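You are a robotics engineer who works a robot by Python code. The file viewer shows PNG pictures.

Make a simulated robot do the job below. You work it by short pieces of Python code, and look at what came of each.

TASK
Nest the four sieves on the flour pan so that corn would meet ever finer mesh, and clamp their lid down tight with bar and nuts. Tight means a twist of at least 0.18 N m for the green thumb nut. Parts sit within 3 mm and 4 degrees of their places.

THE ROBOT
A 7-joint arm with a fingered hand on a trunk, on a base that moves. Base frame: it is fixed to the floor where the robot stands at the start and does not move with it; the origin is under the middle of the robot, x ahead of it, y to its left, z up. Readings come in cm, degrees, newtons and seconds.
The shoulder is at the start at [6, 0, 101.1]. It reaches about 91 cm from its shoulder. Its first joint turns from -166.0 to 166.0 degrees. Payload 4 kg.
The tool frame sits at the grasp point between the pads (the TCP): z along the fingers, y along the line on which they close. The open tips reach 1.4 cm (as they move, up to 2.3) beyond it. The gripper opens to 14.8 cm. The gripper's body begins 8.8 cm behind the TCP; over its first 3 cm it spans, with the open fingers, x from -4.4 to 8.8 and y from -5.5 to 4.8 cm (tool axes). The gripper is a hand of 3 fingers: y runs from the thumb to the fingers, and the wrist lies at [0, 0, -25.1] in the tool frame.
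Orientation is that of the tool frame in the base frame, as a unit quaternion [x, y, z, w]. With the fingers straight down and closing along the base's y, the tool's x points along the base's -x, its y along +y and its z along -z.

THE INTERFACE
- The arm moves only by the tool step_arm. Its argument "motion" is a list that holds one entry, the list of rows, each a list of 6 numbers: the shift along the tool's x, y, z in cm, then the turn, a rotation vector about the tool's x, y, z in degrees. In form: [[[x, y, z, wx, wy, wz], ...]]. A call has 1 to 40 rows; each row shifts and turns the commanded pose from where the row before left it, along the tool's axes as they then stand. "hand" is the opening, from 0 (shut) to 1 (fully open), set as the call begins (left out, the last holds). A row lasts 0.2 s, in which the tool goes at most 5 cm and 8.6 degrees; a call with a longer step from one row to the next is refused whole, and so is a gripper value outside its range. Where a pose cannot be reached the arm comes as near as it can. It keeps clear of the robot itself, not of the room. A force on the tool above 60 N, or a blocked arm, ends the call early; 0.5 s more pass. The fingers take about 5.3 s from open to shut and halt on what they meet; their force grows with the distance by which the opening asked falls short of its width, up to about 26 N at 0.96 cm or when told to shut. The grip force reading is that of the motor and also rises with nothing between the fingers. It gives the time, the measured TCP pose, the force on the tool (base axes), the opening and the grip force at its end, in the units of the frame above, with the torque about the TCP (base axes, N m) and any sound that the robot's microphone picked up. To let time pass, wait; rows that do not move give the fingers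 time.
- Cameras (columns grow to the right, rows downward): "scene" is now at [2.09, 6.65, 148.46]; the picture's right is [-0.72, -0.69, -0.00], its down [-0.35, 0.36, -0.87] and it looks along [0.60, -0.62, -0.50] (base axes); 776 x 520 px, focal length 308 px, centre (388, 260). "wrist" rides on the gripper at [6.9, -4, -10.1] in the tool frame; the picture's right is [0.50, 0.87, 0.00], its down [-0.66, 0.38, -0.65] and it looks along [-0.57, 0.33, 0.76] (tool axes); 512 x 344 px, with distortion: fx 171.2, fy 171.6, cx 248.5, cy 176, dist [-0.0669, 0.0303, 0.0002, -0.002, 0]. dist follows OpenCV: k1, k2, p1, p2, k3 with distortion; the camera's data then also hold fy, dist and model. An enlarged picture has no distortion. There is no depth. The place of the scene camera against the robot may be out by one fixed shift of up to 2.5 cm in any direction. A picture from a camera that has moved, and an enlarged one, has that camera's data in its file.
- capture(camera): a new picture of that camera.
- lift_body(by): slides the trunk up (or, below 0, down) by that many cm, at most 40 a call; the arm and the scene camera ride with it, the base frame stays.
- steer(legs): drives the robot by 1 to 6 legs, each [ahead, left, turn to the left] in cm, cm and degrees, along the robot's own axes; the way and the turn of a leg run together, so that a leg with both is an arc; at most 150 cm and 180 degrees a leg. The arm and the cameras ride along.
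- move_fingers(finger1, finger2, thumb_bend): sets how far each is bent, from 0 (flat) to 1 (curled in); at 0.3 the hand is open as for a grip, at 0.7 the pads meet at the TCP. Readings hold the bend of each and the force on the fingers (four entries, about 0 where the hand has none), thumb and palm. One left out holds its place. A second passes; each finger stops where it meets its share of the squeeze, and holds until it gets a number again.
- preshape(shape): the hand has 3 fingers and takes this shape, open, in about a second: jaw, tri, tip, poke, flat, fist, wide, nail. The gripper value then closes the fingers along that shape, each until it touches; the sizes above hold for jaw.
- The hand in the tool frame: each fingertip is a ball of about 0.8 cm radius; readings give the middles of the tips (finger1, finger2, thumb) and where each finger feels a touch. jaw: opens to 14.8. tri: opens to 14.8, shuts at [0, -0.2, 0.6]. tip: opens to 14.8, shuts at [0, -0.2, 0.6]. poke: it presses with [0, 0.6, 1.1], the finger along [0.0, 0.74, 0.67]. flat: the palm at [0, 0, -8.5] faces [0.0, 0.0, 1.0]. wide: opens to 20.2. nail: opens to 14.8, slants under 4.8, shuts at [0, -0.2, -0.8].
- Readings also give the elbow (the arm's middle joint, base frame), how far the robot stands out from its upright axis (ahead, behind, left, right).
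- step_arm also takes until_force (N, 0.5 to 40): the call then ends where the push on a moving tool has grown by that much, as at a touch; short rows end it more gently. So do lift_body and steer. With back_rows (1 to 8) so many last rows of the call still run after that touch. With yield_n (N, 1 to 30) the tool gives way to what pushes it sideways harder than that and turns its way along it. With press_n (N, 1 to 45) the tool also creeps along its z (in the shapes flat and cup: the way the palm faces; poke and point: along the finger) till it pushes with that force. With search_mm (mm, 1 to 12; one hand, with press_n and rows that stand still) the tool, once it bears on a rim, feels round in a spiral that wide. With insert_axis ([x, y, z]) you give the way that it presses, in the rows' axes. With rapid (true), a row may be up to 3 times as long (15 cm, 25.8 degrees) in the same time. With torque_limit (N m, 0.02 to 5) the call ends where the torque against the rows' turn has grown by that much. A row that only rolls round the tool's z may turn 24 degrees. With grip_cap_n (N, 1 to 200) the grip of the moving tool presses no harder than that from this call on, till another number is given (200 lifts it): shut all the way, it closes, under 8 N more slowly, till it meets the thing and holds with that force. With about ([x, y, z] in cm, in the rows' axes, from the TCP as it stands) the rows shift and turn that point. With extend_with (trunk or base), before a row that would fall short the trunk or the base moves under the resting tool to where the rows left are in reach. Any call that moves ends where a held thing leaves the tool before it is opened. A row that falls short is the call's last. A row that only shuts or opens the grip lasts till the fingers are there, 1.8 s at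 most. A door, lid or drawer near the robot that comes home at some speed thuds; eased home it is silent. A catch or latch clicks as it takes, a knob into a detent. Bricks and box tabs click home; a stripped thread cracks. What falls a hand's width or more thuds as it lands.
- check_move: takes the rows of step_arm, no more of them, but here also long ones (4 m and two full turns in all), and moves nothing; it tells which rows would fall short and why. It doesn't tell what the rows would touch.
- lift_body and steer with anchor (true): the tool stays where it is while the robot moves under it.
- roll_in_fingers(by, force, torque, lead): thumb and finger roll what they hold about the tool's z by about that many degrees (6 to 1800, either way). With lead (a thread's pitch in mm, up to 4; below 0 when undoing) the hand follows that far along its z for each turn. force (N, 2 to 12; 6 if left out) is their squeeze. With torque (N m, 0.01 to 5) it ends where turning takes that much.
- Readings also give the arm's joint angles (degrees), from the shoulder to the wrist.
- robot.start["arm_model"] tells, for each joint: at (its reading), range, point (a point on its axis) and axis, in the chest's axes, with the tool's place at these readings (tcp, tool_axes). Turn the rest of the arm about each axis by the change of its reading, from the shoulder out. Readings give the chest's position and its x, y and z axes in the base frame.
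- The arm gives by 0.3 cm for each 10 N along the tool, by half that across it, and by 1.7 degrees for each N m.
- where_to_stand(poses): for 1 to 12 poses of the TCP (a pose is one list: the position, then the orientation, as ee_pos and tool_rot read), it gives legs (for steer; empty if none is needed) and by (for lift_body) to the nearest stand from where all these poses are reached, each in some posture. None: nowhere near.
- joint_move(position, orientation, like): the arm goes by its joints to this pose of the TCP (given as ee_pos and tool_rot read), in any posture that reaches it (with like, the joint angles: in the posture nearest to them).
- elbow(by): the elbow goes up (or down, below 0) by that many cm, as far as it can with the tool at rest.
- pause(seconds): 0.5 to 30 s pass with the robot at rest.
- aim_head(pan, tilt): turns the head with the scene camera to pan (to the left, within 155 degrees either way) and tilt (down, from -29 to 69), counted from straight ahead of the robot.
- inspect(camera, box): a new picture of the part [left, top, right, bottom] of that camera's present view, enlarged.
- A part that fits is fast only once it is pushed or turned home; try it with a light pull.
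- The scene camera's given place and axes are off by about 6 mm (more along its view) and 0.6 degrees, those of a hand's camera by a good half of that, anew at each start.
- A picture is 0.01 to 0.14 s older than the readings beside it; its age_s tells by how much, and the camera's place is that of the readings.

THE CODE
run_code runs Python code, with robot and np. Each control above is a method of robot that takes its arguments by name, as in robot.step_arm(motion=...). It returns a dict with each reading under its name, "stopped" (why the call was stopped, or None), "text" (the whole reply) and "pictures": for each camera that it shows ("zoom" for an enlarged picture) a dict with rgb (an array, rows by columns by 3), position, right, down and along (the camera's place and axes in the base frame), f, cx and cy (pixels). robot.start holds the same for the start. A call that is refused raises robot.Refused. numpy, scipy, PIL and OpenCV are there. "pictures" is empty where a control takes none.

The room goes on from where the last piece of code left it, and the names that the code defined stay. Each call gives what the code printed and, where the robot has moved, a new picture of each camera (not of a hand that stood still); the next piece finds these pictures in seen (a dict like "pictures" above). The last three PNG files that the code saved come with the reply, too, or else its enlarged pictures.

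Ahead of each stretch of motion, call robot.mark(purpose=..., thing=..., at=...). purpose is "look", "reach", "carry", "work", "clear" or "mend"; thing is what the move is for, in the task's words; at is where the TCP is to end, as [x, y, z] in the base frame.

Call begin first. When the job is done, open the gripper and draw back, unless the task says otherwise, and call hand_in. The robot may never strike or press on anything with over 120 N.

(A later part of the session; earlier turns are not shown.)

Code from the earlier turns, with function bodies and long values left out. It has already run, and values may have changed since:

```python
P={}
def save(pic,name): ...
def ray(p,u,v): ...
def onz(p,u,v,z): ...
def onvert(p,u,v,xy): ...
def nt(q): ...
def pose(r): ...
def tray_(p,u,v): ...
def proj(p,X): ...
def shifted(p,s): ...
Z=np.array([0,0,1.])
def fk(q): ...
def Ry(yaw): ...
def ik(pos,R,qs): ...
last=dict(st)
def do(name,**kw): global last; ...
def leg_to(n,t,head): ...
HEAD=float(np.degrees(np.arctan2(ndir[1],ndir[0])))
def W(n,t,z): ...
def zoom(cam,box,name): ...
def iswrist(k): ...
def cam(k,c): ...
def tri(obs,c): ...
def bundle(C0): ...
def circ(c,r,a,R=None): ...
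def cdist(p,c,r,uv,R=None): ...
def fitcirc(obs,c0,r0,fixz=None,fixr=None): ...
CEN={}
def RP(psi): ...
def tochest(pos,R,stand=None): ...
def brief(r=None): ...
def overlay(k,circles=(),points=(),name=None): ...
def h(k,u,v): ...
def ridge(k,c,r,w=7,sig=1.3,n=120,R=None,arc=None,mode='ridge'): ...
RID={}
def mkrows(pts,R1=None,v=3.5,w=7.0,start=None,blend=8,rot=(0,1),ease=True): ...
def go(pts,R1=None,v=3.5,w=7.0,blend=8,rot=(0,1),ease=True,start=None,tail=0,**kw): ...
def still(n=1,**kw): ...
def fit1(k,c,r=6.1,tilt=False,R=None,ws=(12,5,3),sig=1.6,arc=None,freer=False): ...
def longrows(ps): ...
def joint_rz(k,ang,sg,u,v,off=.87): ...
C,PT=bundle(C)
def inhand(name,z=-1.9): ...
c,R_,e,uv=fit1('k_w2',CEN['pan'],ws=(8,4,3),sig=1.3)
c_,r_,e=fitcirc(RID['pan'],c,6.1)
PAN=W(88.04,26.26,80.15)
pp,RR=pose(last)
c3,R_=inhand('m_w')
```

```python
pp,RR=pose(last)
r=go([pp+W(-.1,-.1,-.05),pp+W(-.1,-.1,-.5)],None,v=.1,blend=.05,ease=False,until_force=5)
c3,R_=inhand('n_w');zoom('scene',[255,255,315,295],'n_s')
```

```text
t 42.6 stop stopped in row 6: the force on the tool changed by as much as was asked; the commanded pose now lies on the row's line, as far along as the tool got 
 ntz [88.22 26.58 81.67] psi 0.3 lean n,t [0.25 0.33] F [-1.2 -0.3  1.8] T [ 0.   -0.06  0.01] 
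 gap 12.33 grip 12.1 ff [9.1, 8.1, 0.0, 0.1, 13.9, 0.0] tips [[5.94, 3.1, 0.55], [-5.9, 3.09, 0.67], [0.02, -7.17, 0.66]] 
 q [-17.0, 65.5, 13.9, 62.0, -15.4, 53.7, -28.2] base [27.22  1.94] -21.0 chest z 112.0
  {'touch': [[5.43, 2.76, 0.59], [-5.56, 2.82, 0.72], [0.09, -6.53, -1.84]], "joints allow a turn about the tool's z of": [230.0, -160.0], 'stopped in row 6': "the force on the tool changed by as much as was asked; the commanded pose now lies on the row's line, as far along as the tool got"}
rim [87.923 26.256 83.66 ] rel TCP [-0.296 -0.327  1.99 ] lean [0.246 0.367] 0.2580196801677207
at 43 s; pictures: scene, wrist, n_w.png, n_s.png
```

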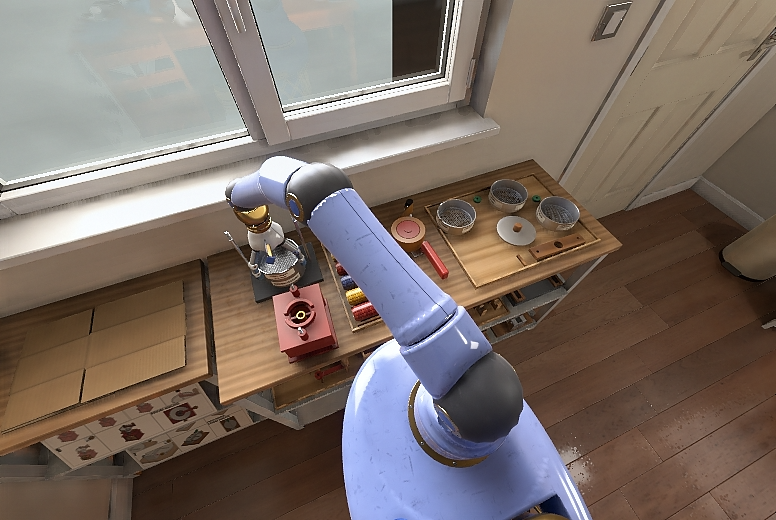

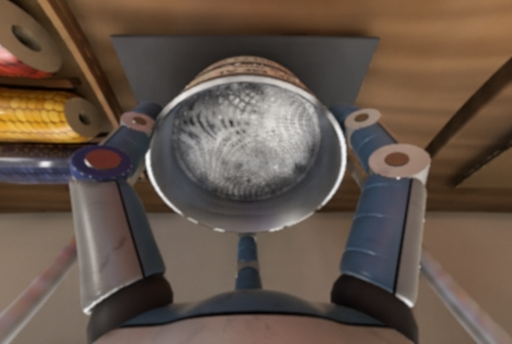

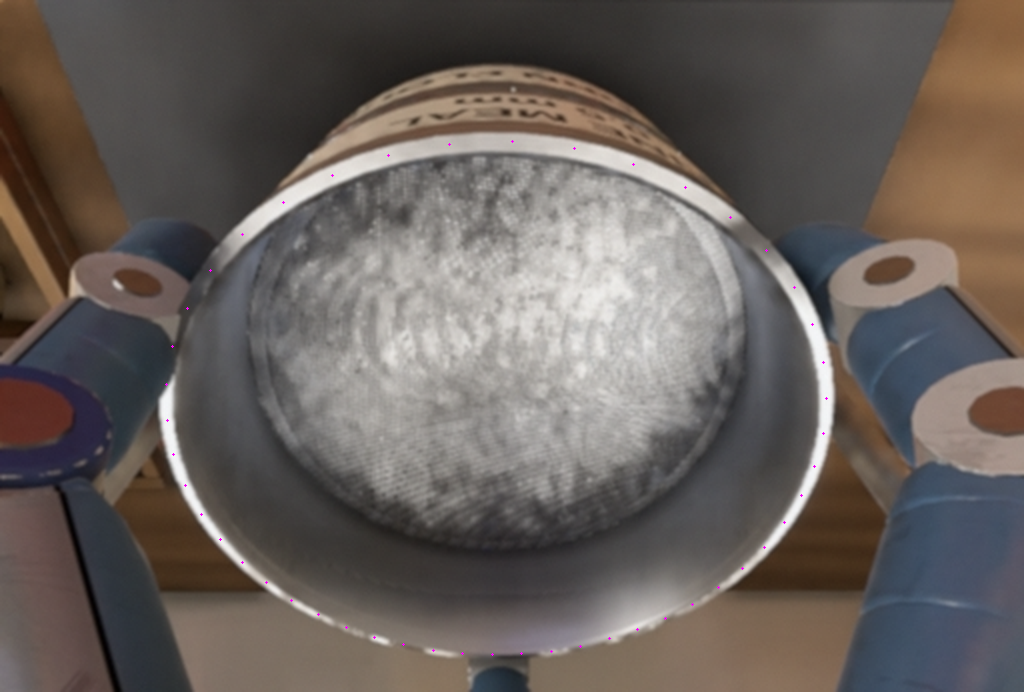

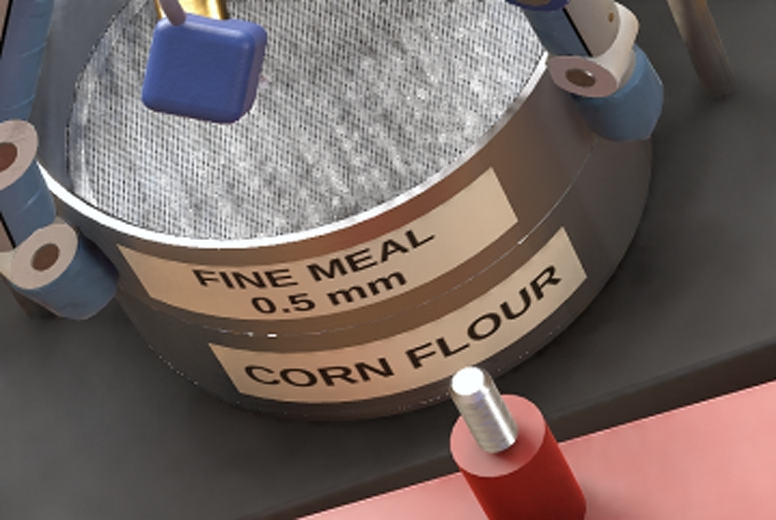

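```python
robot.mark(purpose='clear',thing='fine meal sieve (0.5 mm)',at=W(88,26.3,102).tolist())
r=still(1,hand=1)
r=go([W(88.05,26.35,102)],RP(0),v=4)
zoom('wrist',[110,20,390,200],'o_w');zoom('scene',[205,205,355,305],'o_s')
c,R_,e,uv=fit1('o_w',W(88,26.26,83.66),ws=(8,4,3),sig=1.3);print('fine',nt(c),e,len(uv))
overlay('o_w',[(c,6.1)],PT.values())
```

```text
t 44.2 stop None 
 ntz [88.24 26.6  81.62] psi 0.3 lean n,t [0.14 0.33] F [ 0.2 -1.3  0.3] T [-0.01 -0.01 -0.02] 
 gap 14.75 grip 0.2 ff [0.1, 0.0, 0.0, 0.0, 0.0, 0.1] tips [[7.13, 4.0, 0.64], [-7.14, 4.11, 0.57], [-0.04, -8.13, 0.65]] 
 q [-17.0, 65.7, 13.9, 61.7, -15.4, 54.0, -28.3] base [27.22  1.94] -21.0 chest z 112.01
  {'mean force': [-0.68, 0.19, 0.14], "joints allow a turn about the tool's z of": [230.0, -160.0]}
t 46.3 stop None 
 ntz [ 88.02  26.28 101.87] psi -0.0 lean n,t [-0.33  0.14] F [-0.1 -0.3 -0.7] T [ 0.   -0.01 -0.03] 
 gap 14.77 grip 0.1 ff [0.0, 0.0, 0.0, 0.0, 0.0, 0.0] tips [[7.13, 4.0, 0.64], [-7.14, 4.11, 0.57], [-0.04, -8.13, 0.65]] 
 q [-16.5, 50.2, 16.0, 54.6, -12.3, 76.8, -30.0] base [27.22  1.94] -21.0 chest z 112.01
  {"joints allow a turn about the tool's z of": [220.0, -150.0]}
fine [88.017 26.285 83.726] 0.020174523908404896 120
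at 46 s; pictures: scene, wrist, o_s.png, o_w.png
```

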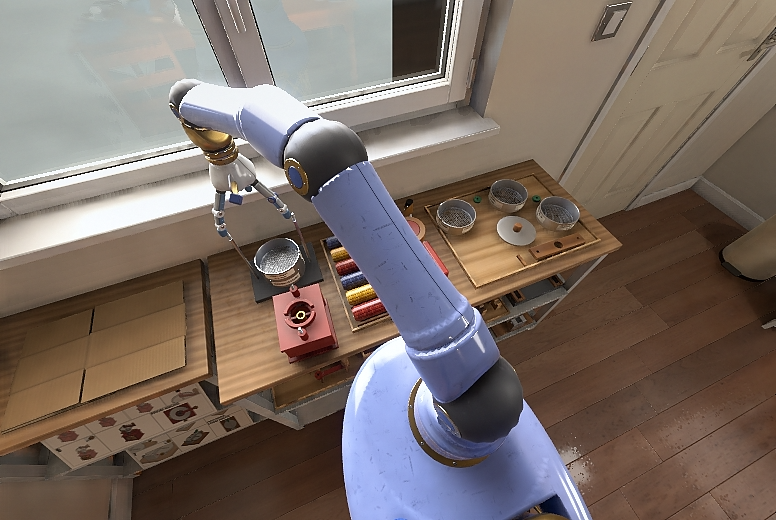

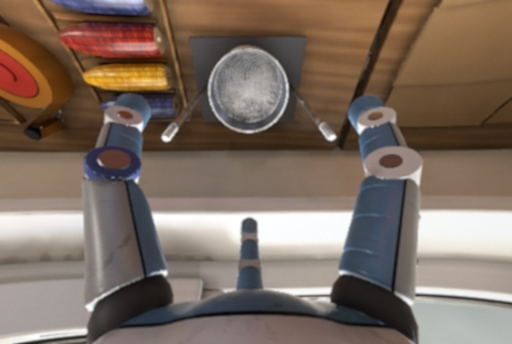

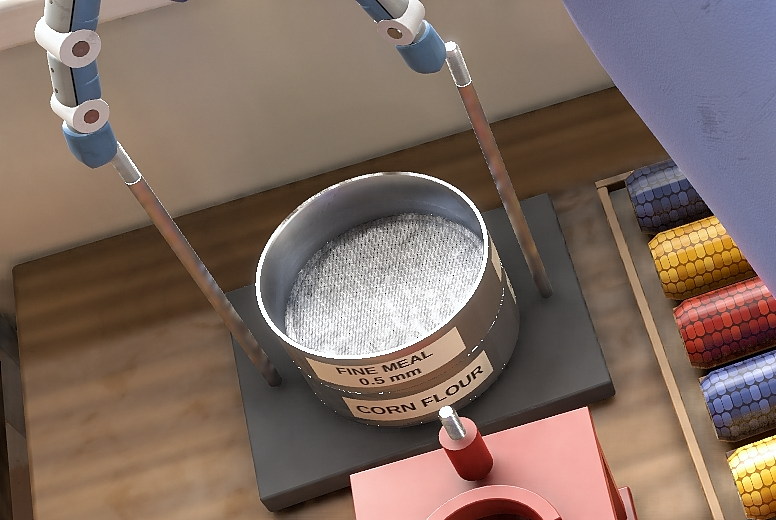

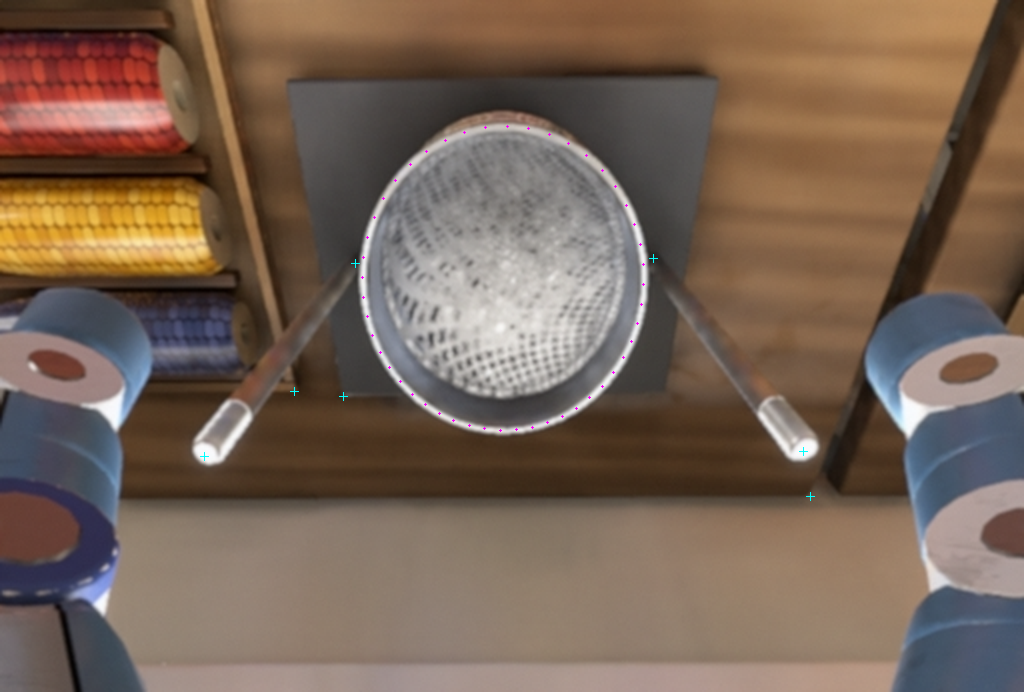

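```python
zoom('wrist',[130,100,215,160],'o_pR');zoom('wrist',[290,100,375,160],'o_pL')
PAN=W(88.02,26.27,80.15)
c=W(74.1,-62.5,79.5)
robot.mark(purpose='reach',thing='coarse meal sieve (1 mm)',at=[c[0],c[1],77.55])
r=do('steer',legs=[leg_to(27.3,-20,HEAD)]);brief()
ps=[(W(80,-25,100),RP(-8)),(W(74.1,-62.5,92),RP(-18)),(W(74.1,-62.5,77.5),RP(-18))]
t_=robot.check_move(motion=longrows(ps))['text'];print(t_)
if not r['stopped'] and 'every row' in t_:
    r=go([W(80,-25,100),W(74.1,-62.5,92),W(74.1,-62.5,83)],RP(-18),v=4.5,blend=8,rot=(0,.9))
    zoom('wrist',[130,40,370,230],'p_w')
    c2,R_,e,uv=fit1('p_w',c,ws=(12,5,3),sig=2.2);print('coarse',nt(c2),e);overlay('p_w',[(c2,6.1)],PT.values())
```

```text
t 48.4 stop None 
 ntz [ 88.05   4.28 101.93] psi -0.0 lean n,t [-0.22  0.13] F [-0.2  0.2  0.9] T [-0.01 -0.01  0.  ] 
 gap 14.77 grip 0.0 ff [0.0, 0.0, 0.1, 0.0, 0.1, 0.0] tips [[7.13, 4.0, 0.64], [-7.14, 4.11, 0.57], [-0.04, -8.13, 0.65]] 
 q [-16.5, 50.2, 16.0, 54.6, -12.3, 76.9, -29.9] base [ 27.51 -20.19] -20.9 chest z 112.08
every row is in reach
fingertips at the last pose, as now bent (base frame): [[48.2, -76.7, 76.9], [53.3, -89.9, 76.9], [39.3, -87.7, 76.9]]
t 52.7 stop None 
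 ntz [ 73.97 -62.51  82.92] psi -17.8 lean n,t [-0.28 -0.17] F [-0.5  0.7  0.9] T [0.01 0.04 0.02] 
 gap 14.77 grip 0.0 ff [0.1, 0.0, 0.1, 0.0, 0.0, 0.0] tips [[7.13, 4.0, 0.64], [-7.14, 4.11, 0.57], [-0.04, -8.13, 0.65]] 
 q [48.7, 60.7, 4.7, 67.9, -5.6, 51.7, -85.0] base [ 27.51 -20.16] -20.9 chest z 112.08
  {"joints allow a turn about the tool's z of": [290.0, -110.0]}
coarse [ 74.341 -63.022  79.529] 0.2510814403411349
at 53 s; pictures: scene, wrist, o_pR.png, o_pL.png, p_w.png
```

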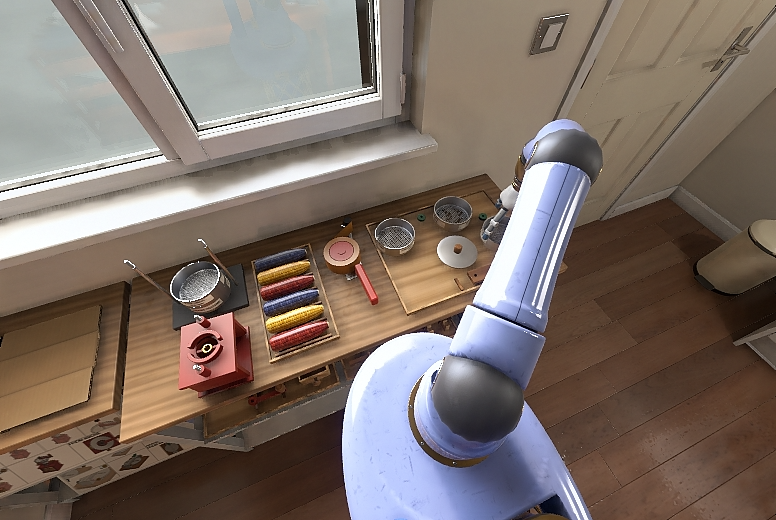

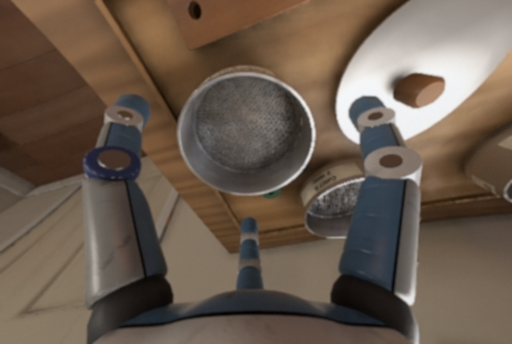

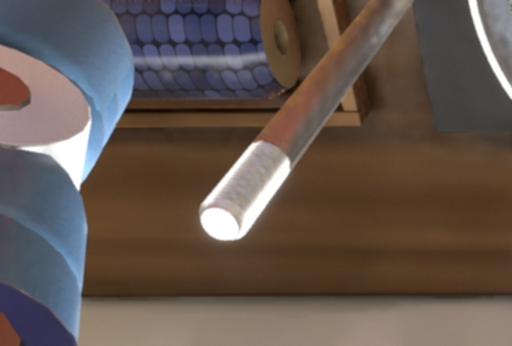

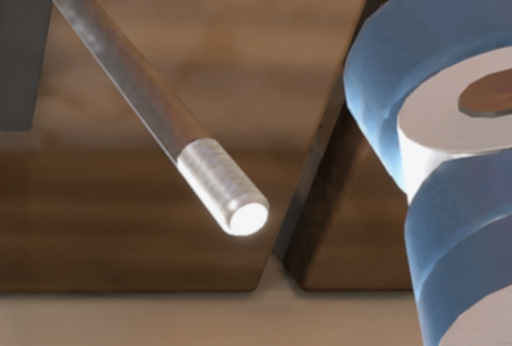

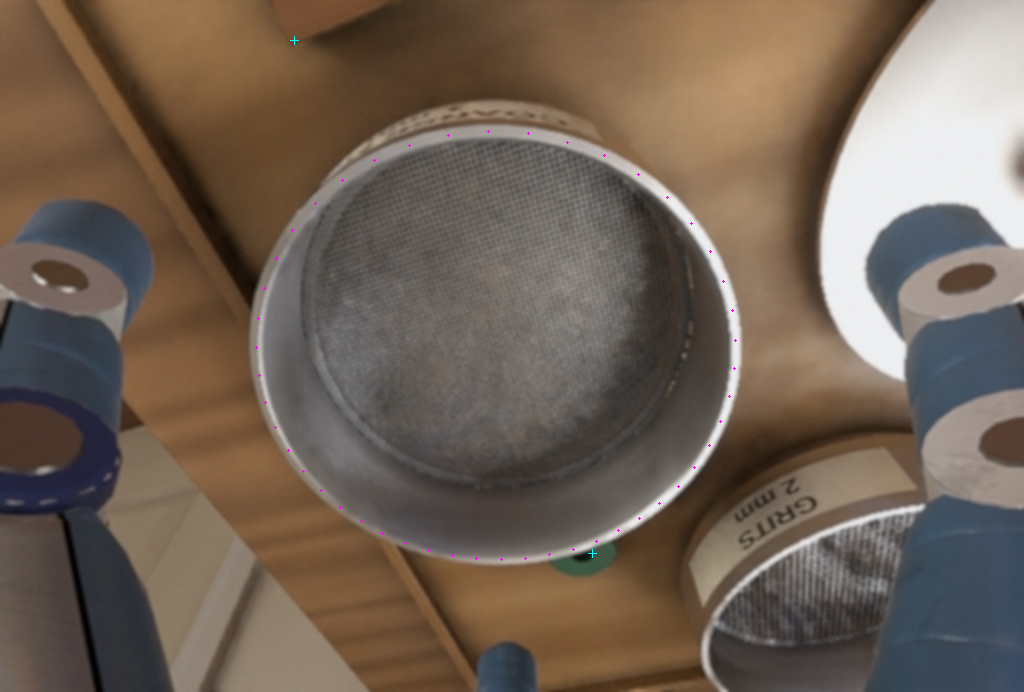

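```python
zoom('wrist',[330,0,512,160],'p_lid');zoom('wrist',[140,0,330,80],'p_bar')
def gripsieve(c,psi,tag,top=8):
    pp,RR=pose(last)
    r=go([[c[0],c[1],pp[2]-1.5],[c[0],c[1],77.58]],RP(psi),v=1.5,blend=.6,rot=(0,.4))
    if r['stopped'] or abs(r['ft_force'][2])>3: return False
    r=still(2,hand=0.79,grip_cap_n=12)
    if r['stopped'] or min(np.array(r['finger forces'])[[0,1,4]])<5: return False
    pp,RR=pose(last);up=RR.inv().apply(Z)
    r=do('step_arm',motion=[[list(up*d)+[0,0,0] for d in(.1,.2,.3,.5,.9,1.5,2,1.6,.9)]]);brief()
    c3,R_=inhand(tag)
    return (not r['stopped']) and (c3-pose(last)[0])[2]>1.55 and R_.magnitude()<np.radians(3)
ok=gripsieve(c2,-18,'q_w');print(ok)
```

```text
t 54.2 stop None 
 ntz [ 74.47 -62.94  77.74] psi -18.2 lean n,t [0.39 0.14] F [-0.6 -0.8  0.4] T [ 0.04 -0.01  0.02] 
 gap 14.77 grip 0.1 ff [0.0, 0.0, 0.0, 0.0, 0.0, 0.1] tips [[7.13, 4.0, 0.64], [-7.14, 4.11, 0.57], [-0.04, -8.13, 0.65]] 
 q [48.8, 68.1, 4.9, 63.0, -5.5, 48.9, -85.0] base [ 27.51 -20.16] -20.9 chest z 112.08
  {"joints allow a turn about the tool's z of": [290.0, -100.0]}
t 55.4 stop None 
 ntz [ 74.5  -63.1   77.78] psi -18.2 lean n,t [0.5  0.11] F [-0.9  1.7  0. ] T [ 0.04 -0.    0.03] 
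 gap 12.3 grip 12.1 ff [9.9, 9.4, 0.0, 0.1, 9.3, 0.0] tips [[5.83, 3.35, 0.65], [-5.72, 3.35, 0.76], [-0.04, -7.03, 0.72]] 
 q [48.8, 68.0, 4.9, 63.1, -5.5, 48.9, -85.0] base [ 27.52 -20.15] -20.9 chest z 112.08
  {'mean force': [0.13, 0.32, 0.27], 'touch': [[5.41, 3.11, 0.61], [-5.3, 2.94, 0.74], [-0.05, -6.4, -1.47]], "joints allow a turn about the tool's z of": [290.0, -100.0]}
t 57.7 stop None 
 ntz [ 74.53 -62.91  85.65] psi -18.2 lean n,t [0.5  0.11] F [ 0.5  0.8 -1. ] T [-0.01 -0.    0.  ] 
 gap 12.27 grip 11.7 ff [9.6, 9.9, 0.0, 0.0, 9.8, 0.0] tips [[5.75, 3.39, 0.64], [-5.72, 3.35, 0.76], [-0.04, -7.03, 0.72]] 
 q [49.2, 59.1, 5.4, 65.9, -5.2, 55.0, -85.0] base [ 27.51 -20.16] -20.9 chest z 112.08
  {'touch': [[5.34, 3.13, 0.67], [-5.28, 3.07, 0.73], [0.11, -6.36, -1.54]], "joints allow a turn about the tool's z of": [290.0, -110.0]}
rim [ 74.344 -63.025  87.326] rel TCP [-0.189 -0.11   1.676] lean [-0.261  0.335] 0.42664584985398535
True
at 58 s; pictures: scene, wrist, p_lid.png, p_bar.png, q_w.png
```

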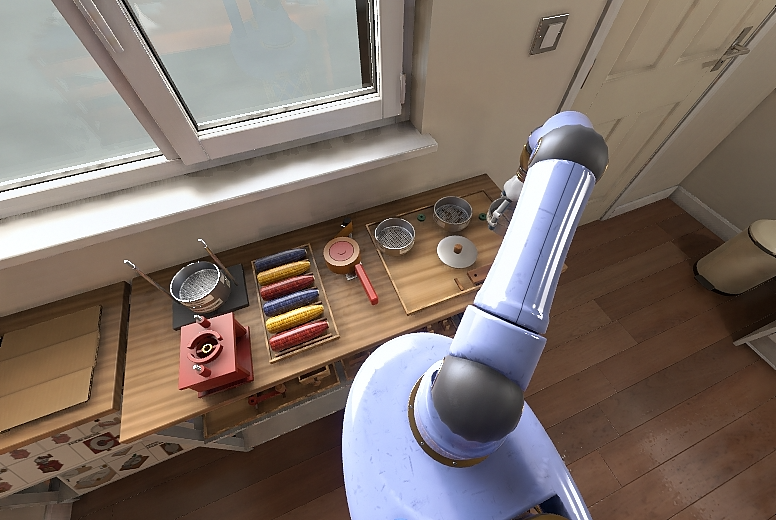

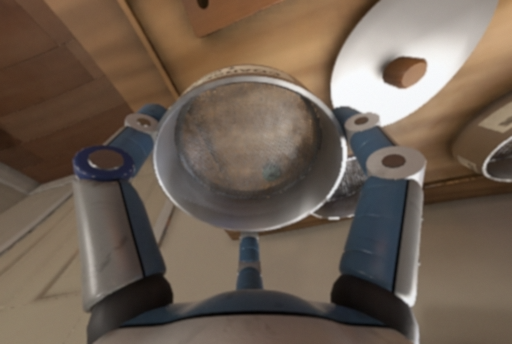

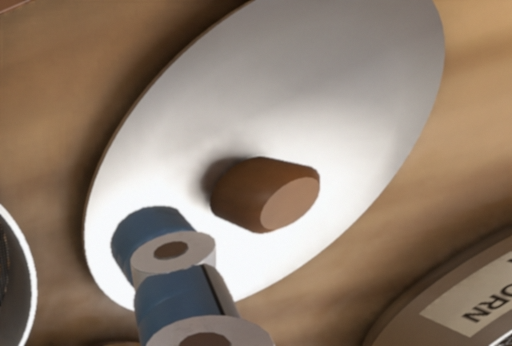

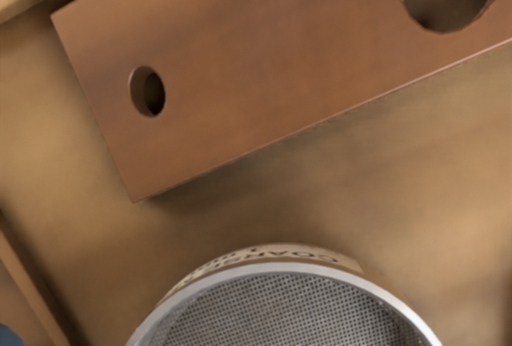

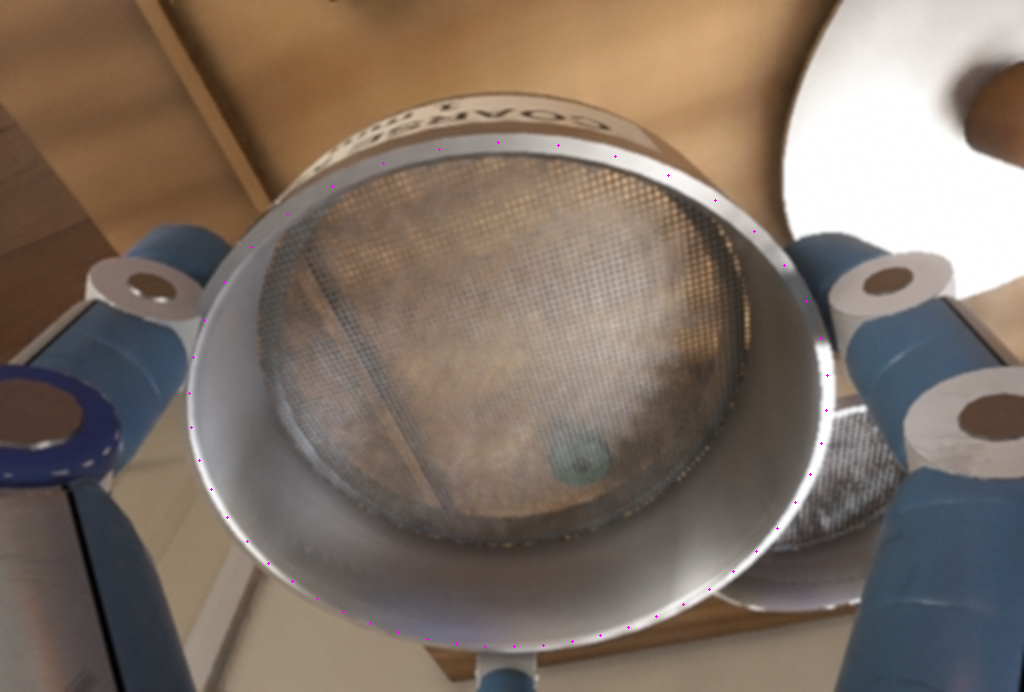

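```python
robot.mark(purpose='carry',thing='coarse meal sieve (1 mm)',at=W(88.1,26.4,85.4).tolist())
r=do('steer',legs=[leg_to(27.4,2,HEAD)]);brief()
c3,R_=inhand('r_w');pp,RR=pose(last)
if not r['stopped'] and (c3-pp)[2]>1.5:
    r=go([pp+W(0,4,7),W(82,4,103),W(88.15,26.4,102.5)],RP(0),v=2.6,blend=10)
    c3,R_=inhand('s_w')
```

```text
t 59.6 stop None 
 ntz [ 74.45 -40.85  85.71] psi -18.1 lean n,t [0.39 0.14] F [-0.7 -0.4 -1.1] T [-0.01 -0.01  0.02] 
 gap 12.27 grip 12.2 ff [9.7, 9.9, 0.0, 0.0, 9.8, 0.1] tips [[5.75, 3.39, 0.64], [-5.72, 3.35, 0.76], [-0.04, -7.03, 0.72]] 
 q [49.2, 59.2, 5.4, 65.8, -5.3, 55.1, -85.0] base [27.18  1.89] -20.7 chest z 112.09
  {'touch': [[5.31, 3.1, 0.68], [-5.32, 2.95, 0.72], [0.0, -6.29, -1.57]]}
rim [ 74.328 -41.044  87.226] rel TCP [-0.126 -0.19   1.516] lean [-0.416  1.422] 0.45362590045824486
t 66.3 stop None 
 ntz [ 88.25  26.48 102.43] psi -0.0 lean n,t [-0.23  0.02] F [ 0.  -0.4 -1.1] T [-0.03 -0.01 -0.01] 
 gap 12.34 grip 11.9 ff [9.5, 9.3, 0.1, 0.1, 10.4, 0.0] tips [[5.75, 3.39, 0.64], [-5.79, 3.17, 0.68], [-0.04, -7.03, 0.72]] 
 q [-16.5, 50.3, 16.1, 53.3, -12.6, 77.9, -30.0] base [27.17  1.86] -20.7 chest z 112.09
  {'touch': [[5.43, 3.07, 0.69], [-5.32, 3.06, 0.76], [-0.03, -6.29, -1.56]], "joints allow a turn about the tool's z of": [220.0, -150.0]}
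rim [ 88.009  26.257 104.116] rel TCP [-0.24  -0.22   1.686] lean [-0.589  0.929] 0.3895847702816826
at 66 s; pictures: scene, wrist, r_w.png, s_w.png
```

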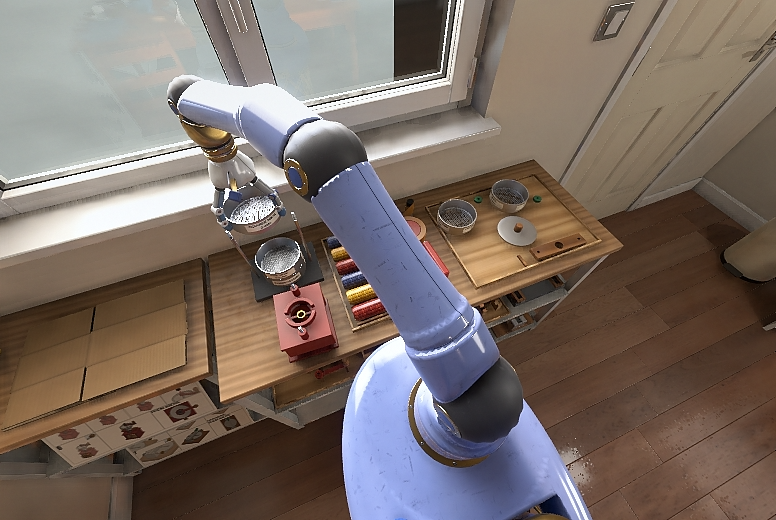

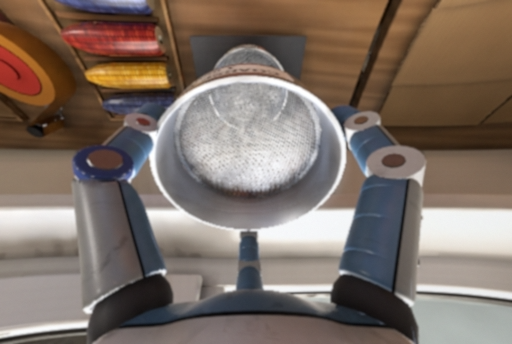

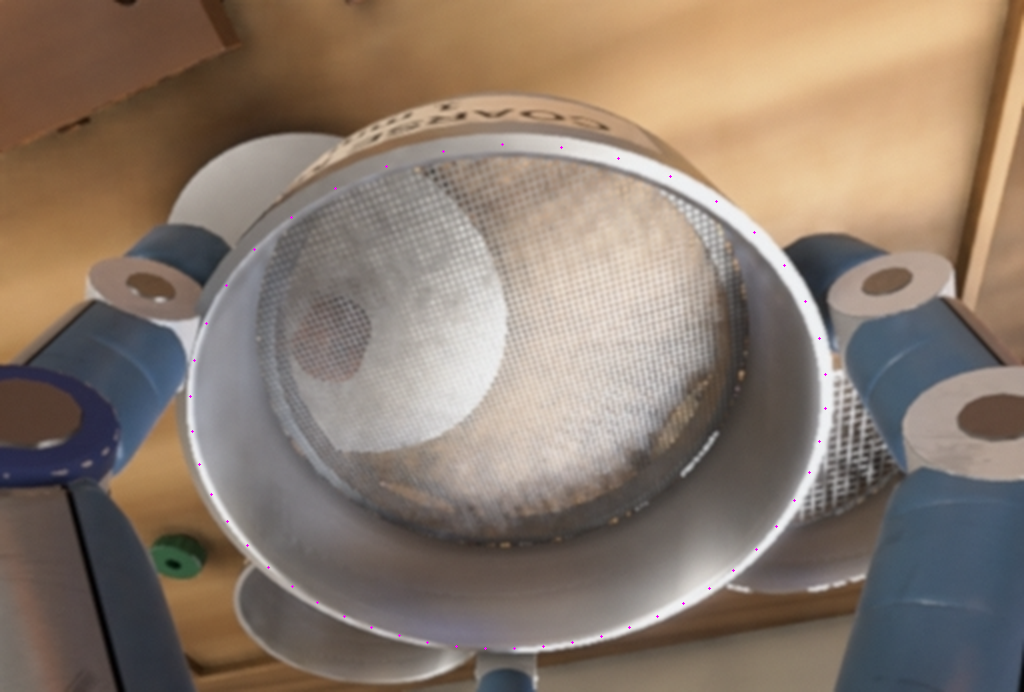

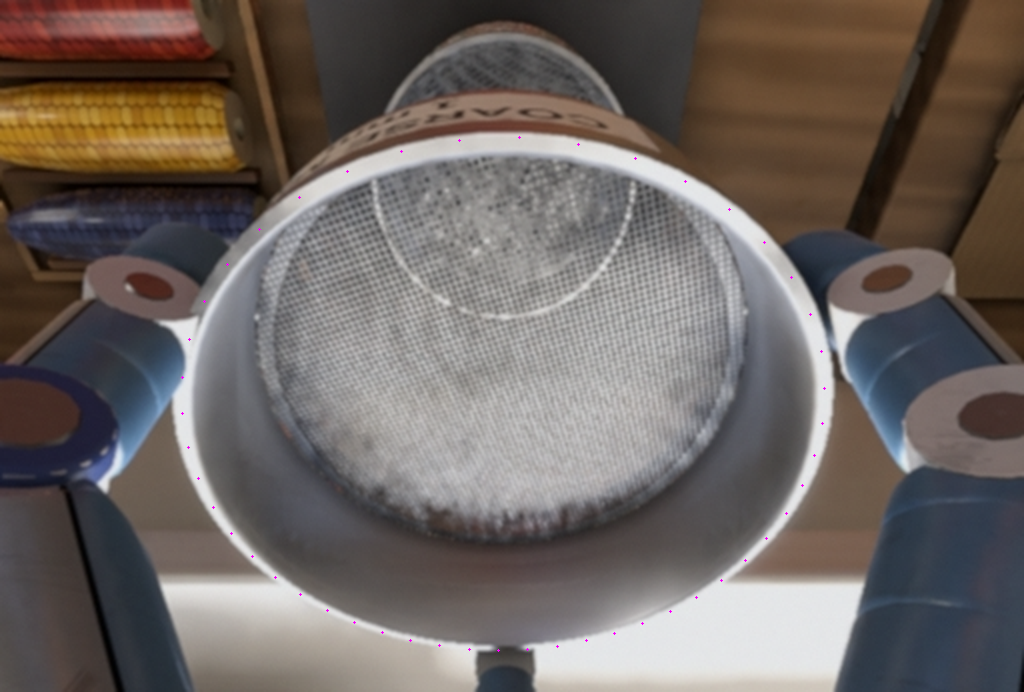

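```python
def setsieve(ztop,off,tag):
    r=go([W(88.02-off[0],26.27-off[1],ztop+3.55-off[2]+2.1)],RP(0),v=2.4)
    if r['stopped']:return
    pp,RR=pose(last);c3,R_=inhand(tag+'a');d=nt(PAN-c3);d[2]=0;d=.6*np.clip(d,-.25,.25)
    r=go([pp+W(*d)-Z*.8,pp+W(*d)-Z*2.9],RP(0),v=.2,blend=.3,rot=(0,.3),ease=False,until_force=7)
    inhand(tag+'b');u,v=proj(P['s1'],W(88,26.27,ztop+1))[0];zoom('scene',[u-45,v-30,u+55,v+42],tag+'s')
setsieve(83.7,(-.15,-.2,1.68),'t_')
```

```text
t 68.5 stop None 
 ntz [88.27 26.3  87.79] psi -0.2 lean n,t [-0.11  0.01] F [-0.8 -0.1 -1.3] T [-0.01 -0.03 -0.01] 
 gap 12.34 grip 12.5 ff [9.5, 9.3, 0.0, 0.1, 10.3, 0.0] tips [[5.75, 3.39, 0.64], [-5.79, 3.17, 0.68], [-0.04, -7.03, 0.72]] 
 q [-16.5, 59.7, 14.3, 61.6, -14.2, 60.2, -28.7] base [27.17  1.86] -20.7 chest z 112.09
  {'touch': [[5.37, 2.99, 0.72], [-5.38, 3.01, 0.69], [0.01, -6.29, -1.5]], "joints allow a turn about the tool's z of": [230.0, -160.0]}
rim [88.076 26.265 89.542] rel TCP [-0.197 -0.039  1.752] lean [0.526 1.057] 0.19512143490072326
t 72.0 stop stopped in row 15: the force on the tool changed by as much as was asked; the commanded pose now lies on the row's line, as far along as the tool got 
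 ntz [88.16 26.32 85.46] psi -0.0 lean n,t [0.4  0.66] F [-0.7 -1.9  1.2] T [ 0.1  -0.08  0.  ] 
 gap 12.32 grip 12.0 ff [9.7, 9.3, 0.0, 0.0, 10.9, 0.1] tips [[5.91, 3.24, 0.71], [-5.68, 3.19, 0.61], [-0.04, -7.03, 0.72]] 
 q [-16.5, 61.5, 14.0, 62.8, -14.4, 56.7, -28.5] base [27.17  1.86] -20.7 chest z 112.09
  {'touch': [[5.36, 3.01, 0.77], [-5.37, 2.89, 0.77], [-0.06, -6.43, -1.52]], "joints allow a turn about the tool's z of": [230.0, -160.0], 'stopped in row 15': "the force on the tool changed by as much as was asked; the commanded pose now lies on the row's line, as far along as the tool got"}
rim [88.006 26.245 87.235] rel TCP [-0.151 -0.079  1.775] lean [-0.132  0.387] 0.24506365726653118
at 72 s; pictures: scene, wrist, t_a.png, t_b.png, t_s.png
```

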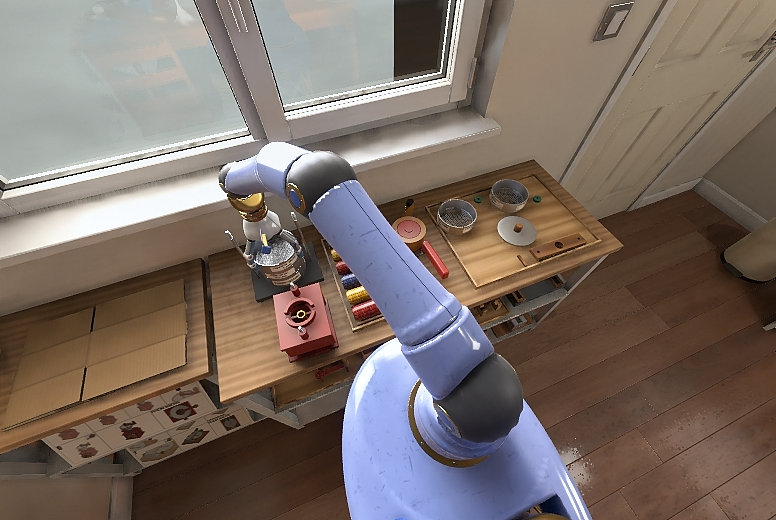

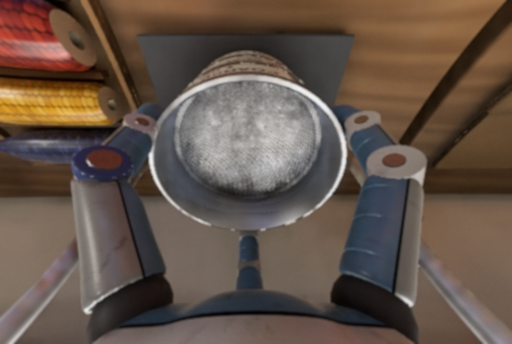

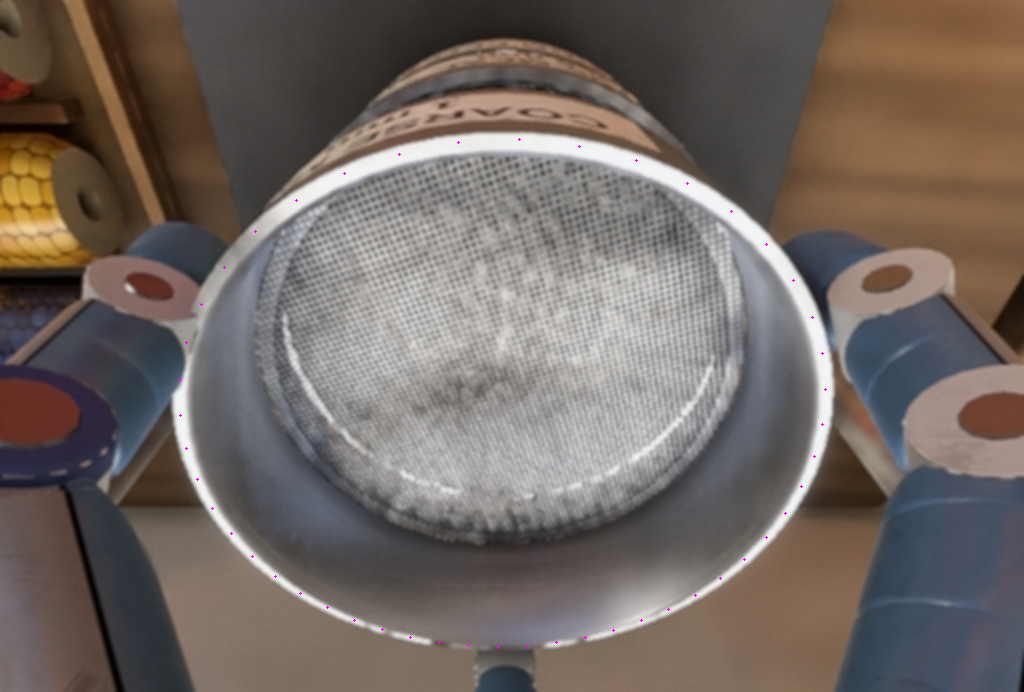

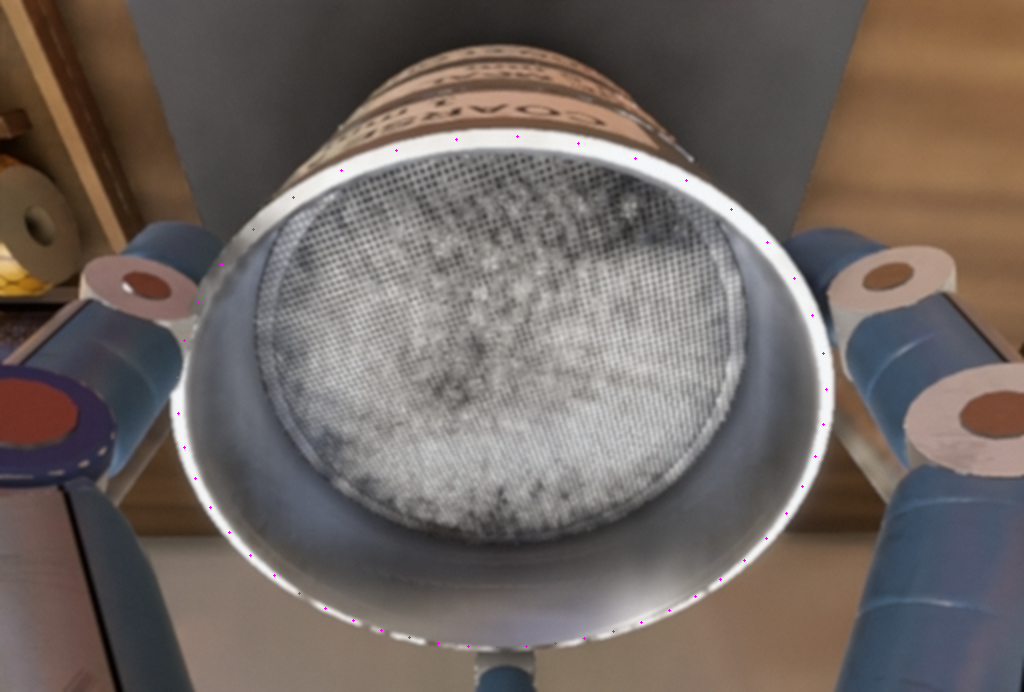

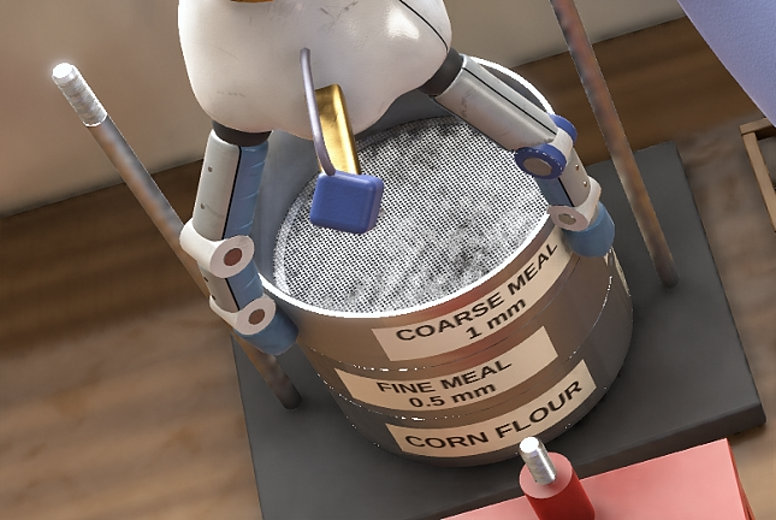

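```python
def release_rise(thing,ztop,tag):
    robot.mark(purpose='clear',thing=thing,at=W(88,26.3,102).tolist())
    r=still(1,hand=1)
    r=go([W(88.05,26.3,102)],RP(0),v=4)
    zoom('wrist',[110,20,390,200],tag);zoom('wrist',[130,100,215,160],tag+'R');zoom('wrist',[290,100,375,160],tag+'L')
    c,R_,e,uv=fit1(tag,W(88,26.26,ztop),ws=(8,4,3),sig=1.5,tilt=True);print('top rim',nt(c),np.degrees(nt(R_.apply(Z))[:2]),e,len(uv))
    overlay(tag,[(c,6.1)],PT.values());return not r['stopped'] and abs(c[2]-ztop)<.3
def reach_sieve(thing,n,t,psi,tb,tag):
    c=W(n,t,79.5)
    robot.mark(purpose='reach',thing=thing,at=[c[0],c[1],77.55])
    if tb is not None:
        r=do('steer',legs=[leg_to(27.3,tb,HEAD)]);brief()
        if r['stopped']:return
    t0=nt(pose(last)[0])[1];mid=W(84,(t0+t)/2,100.5)
    t_=robot.check_move(motion=longrows([(mid,RP(psi/2)),(W(n,t,92),RP(psi)),(W(n,t,77.5),RP(psi))]))['text'];print(t_)
    if 'every row' in t_:
        r=go([mid,W(n,t,92),W(n,t,83)],RP(psi),v=4.5,blend=8,rot=(.15,.9))
        zoom('wrist',[130,40,370,230],tag)
        c2,R_,e,uv=fit1(tag,c,ws=(12,5,3),sig=2.2);print('centre',nt(c2),e);overlay(tag,[(c2,6.1)],PT.values());return c2
if release_rise('coarse meal sieve (1 mm)',87.23,'u_w'):
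    c2=reach_sieve('grits sieve (2 mm)',87.9,-52.7,-12,-28,'v_w')
```

```text
t 73.3 stop None 
 ntz [88.18 26.33 85.41] psi -0.0 lean n,t [0.12 0.11] F [-0.5 -0.3 -0.8] T [ 0.01 -0.04 -0.01] 
 gap 14.65 grip 0.1 ff [0.0, 0.1, 0.1, 0.0, 0.0, 0.0] tips [[7.1, 4.18, 0.55], [-7.12, 4.01, 0.64], [-0.01, -8.15, 0.58]] 
 q [-16.8, 61.8, 13.8, 62.1, -14.6, 57.4, -28.3] base [27.18  1.86] -20.7 chest z 111.9
  {'mean force': [-0.49, -0.05, 0.2], "joints allow a turn about the tool's z of": [230.0, -160.0]}
t 75.2 stop None 
 ntz [ 87.99  26.48 101.99] psi -0.0 lean n,t [0.12 0.11] F [-0.1 -0.6  0.2] T [0.   0.02 0.01] 
 gap 14.65 grip 0.0 ff [0.0, 0.0, 0.0, 0.0, 0.0, 0.0] tips [[7.1, 4.18, 0.55], [-7.11, 4.11, 0.58], [-0.01, -8.15, 0.58]] 
 q [-16.7, 49.7, 15.5, 55.1, -12.2, 76.3, -29.9] base [27.17  1.86] -20.7 chest z 111.9
  {"joints allow a turn about the tool's z of": [220.0, -150.0]}
top rim [87.898 26.23  87.316] [0.561 0.425] 0.010977840815262332 120
t 77.2 stop None 
 ntz [ 88.17  -2.77 101.88] psi 0.1 lean n,t [0.24 0.1 ] F [ 0.4 -0.  -0.3] T [ 0.03  0.02 -0.01] 
 gap 14.65 grip 0.1 ff [0.2, 0.0, 0.1, 0.1, 0.0, 0.0] tips [[7.1, 4.18, 0.55], [-7.11, 4.11, 0.58], [-0.01, -8.15, 0.58]] 
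 q [-16.7, 49.8, 15.5, 55.1, -12.2, 76.3, -29.9] base [ 27.3  -27.37] -20.6 chest z 112.03
every row is in reach
fingertips at the last pose, as now bent (base frame): [[63.7, -72.4, 77.0], [70.2, -85.0, 77.0], [56.0, -84.3, 77.0]]
t 80.8 stop None 
 ntz [ 87.78 -52.89  82.96] psi -11.8 lean n,t [-0.27 -0.18] F [-0.1  0.8  0. ] T [-0.01 -0.01 -0.01] 
 gap 14.65 grip 0.1 ff [0.0, 0.0, 0.0, 0.1, 0.0, 0.0] tips [[7.1, 4.18, 0.55], [-7.11, 4.11, 0.58], [-0.01, -8.15, 0.58]] 
 q [29.1, 63.6, 7.8, 62.1, -8.8, 54.8, -68.3] base [ 27.3  -27.32] -20.6 chest z 112.08
  {"joints allow a turn about the tool's z of": [270.0, -120.0]}
centre [ 87.805 -52.698  79.469] 0.26936999887384117
at 81 s; pictures: scene, wrist, u_wL.png, u_w.png, v_w.png
```

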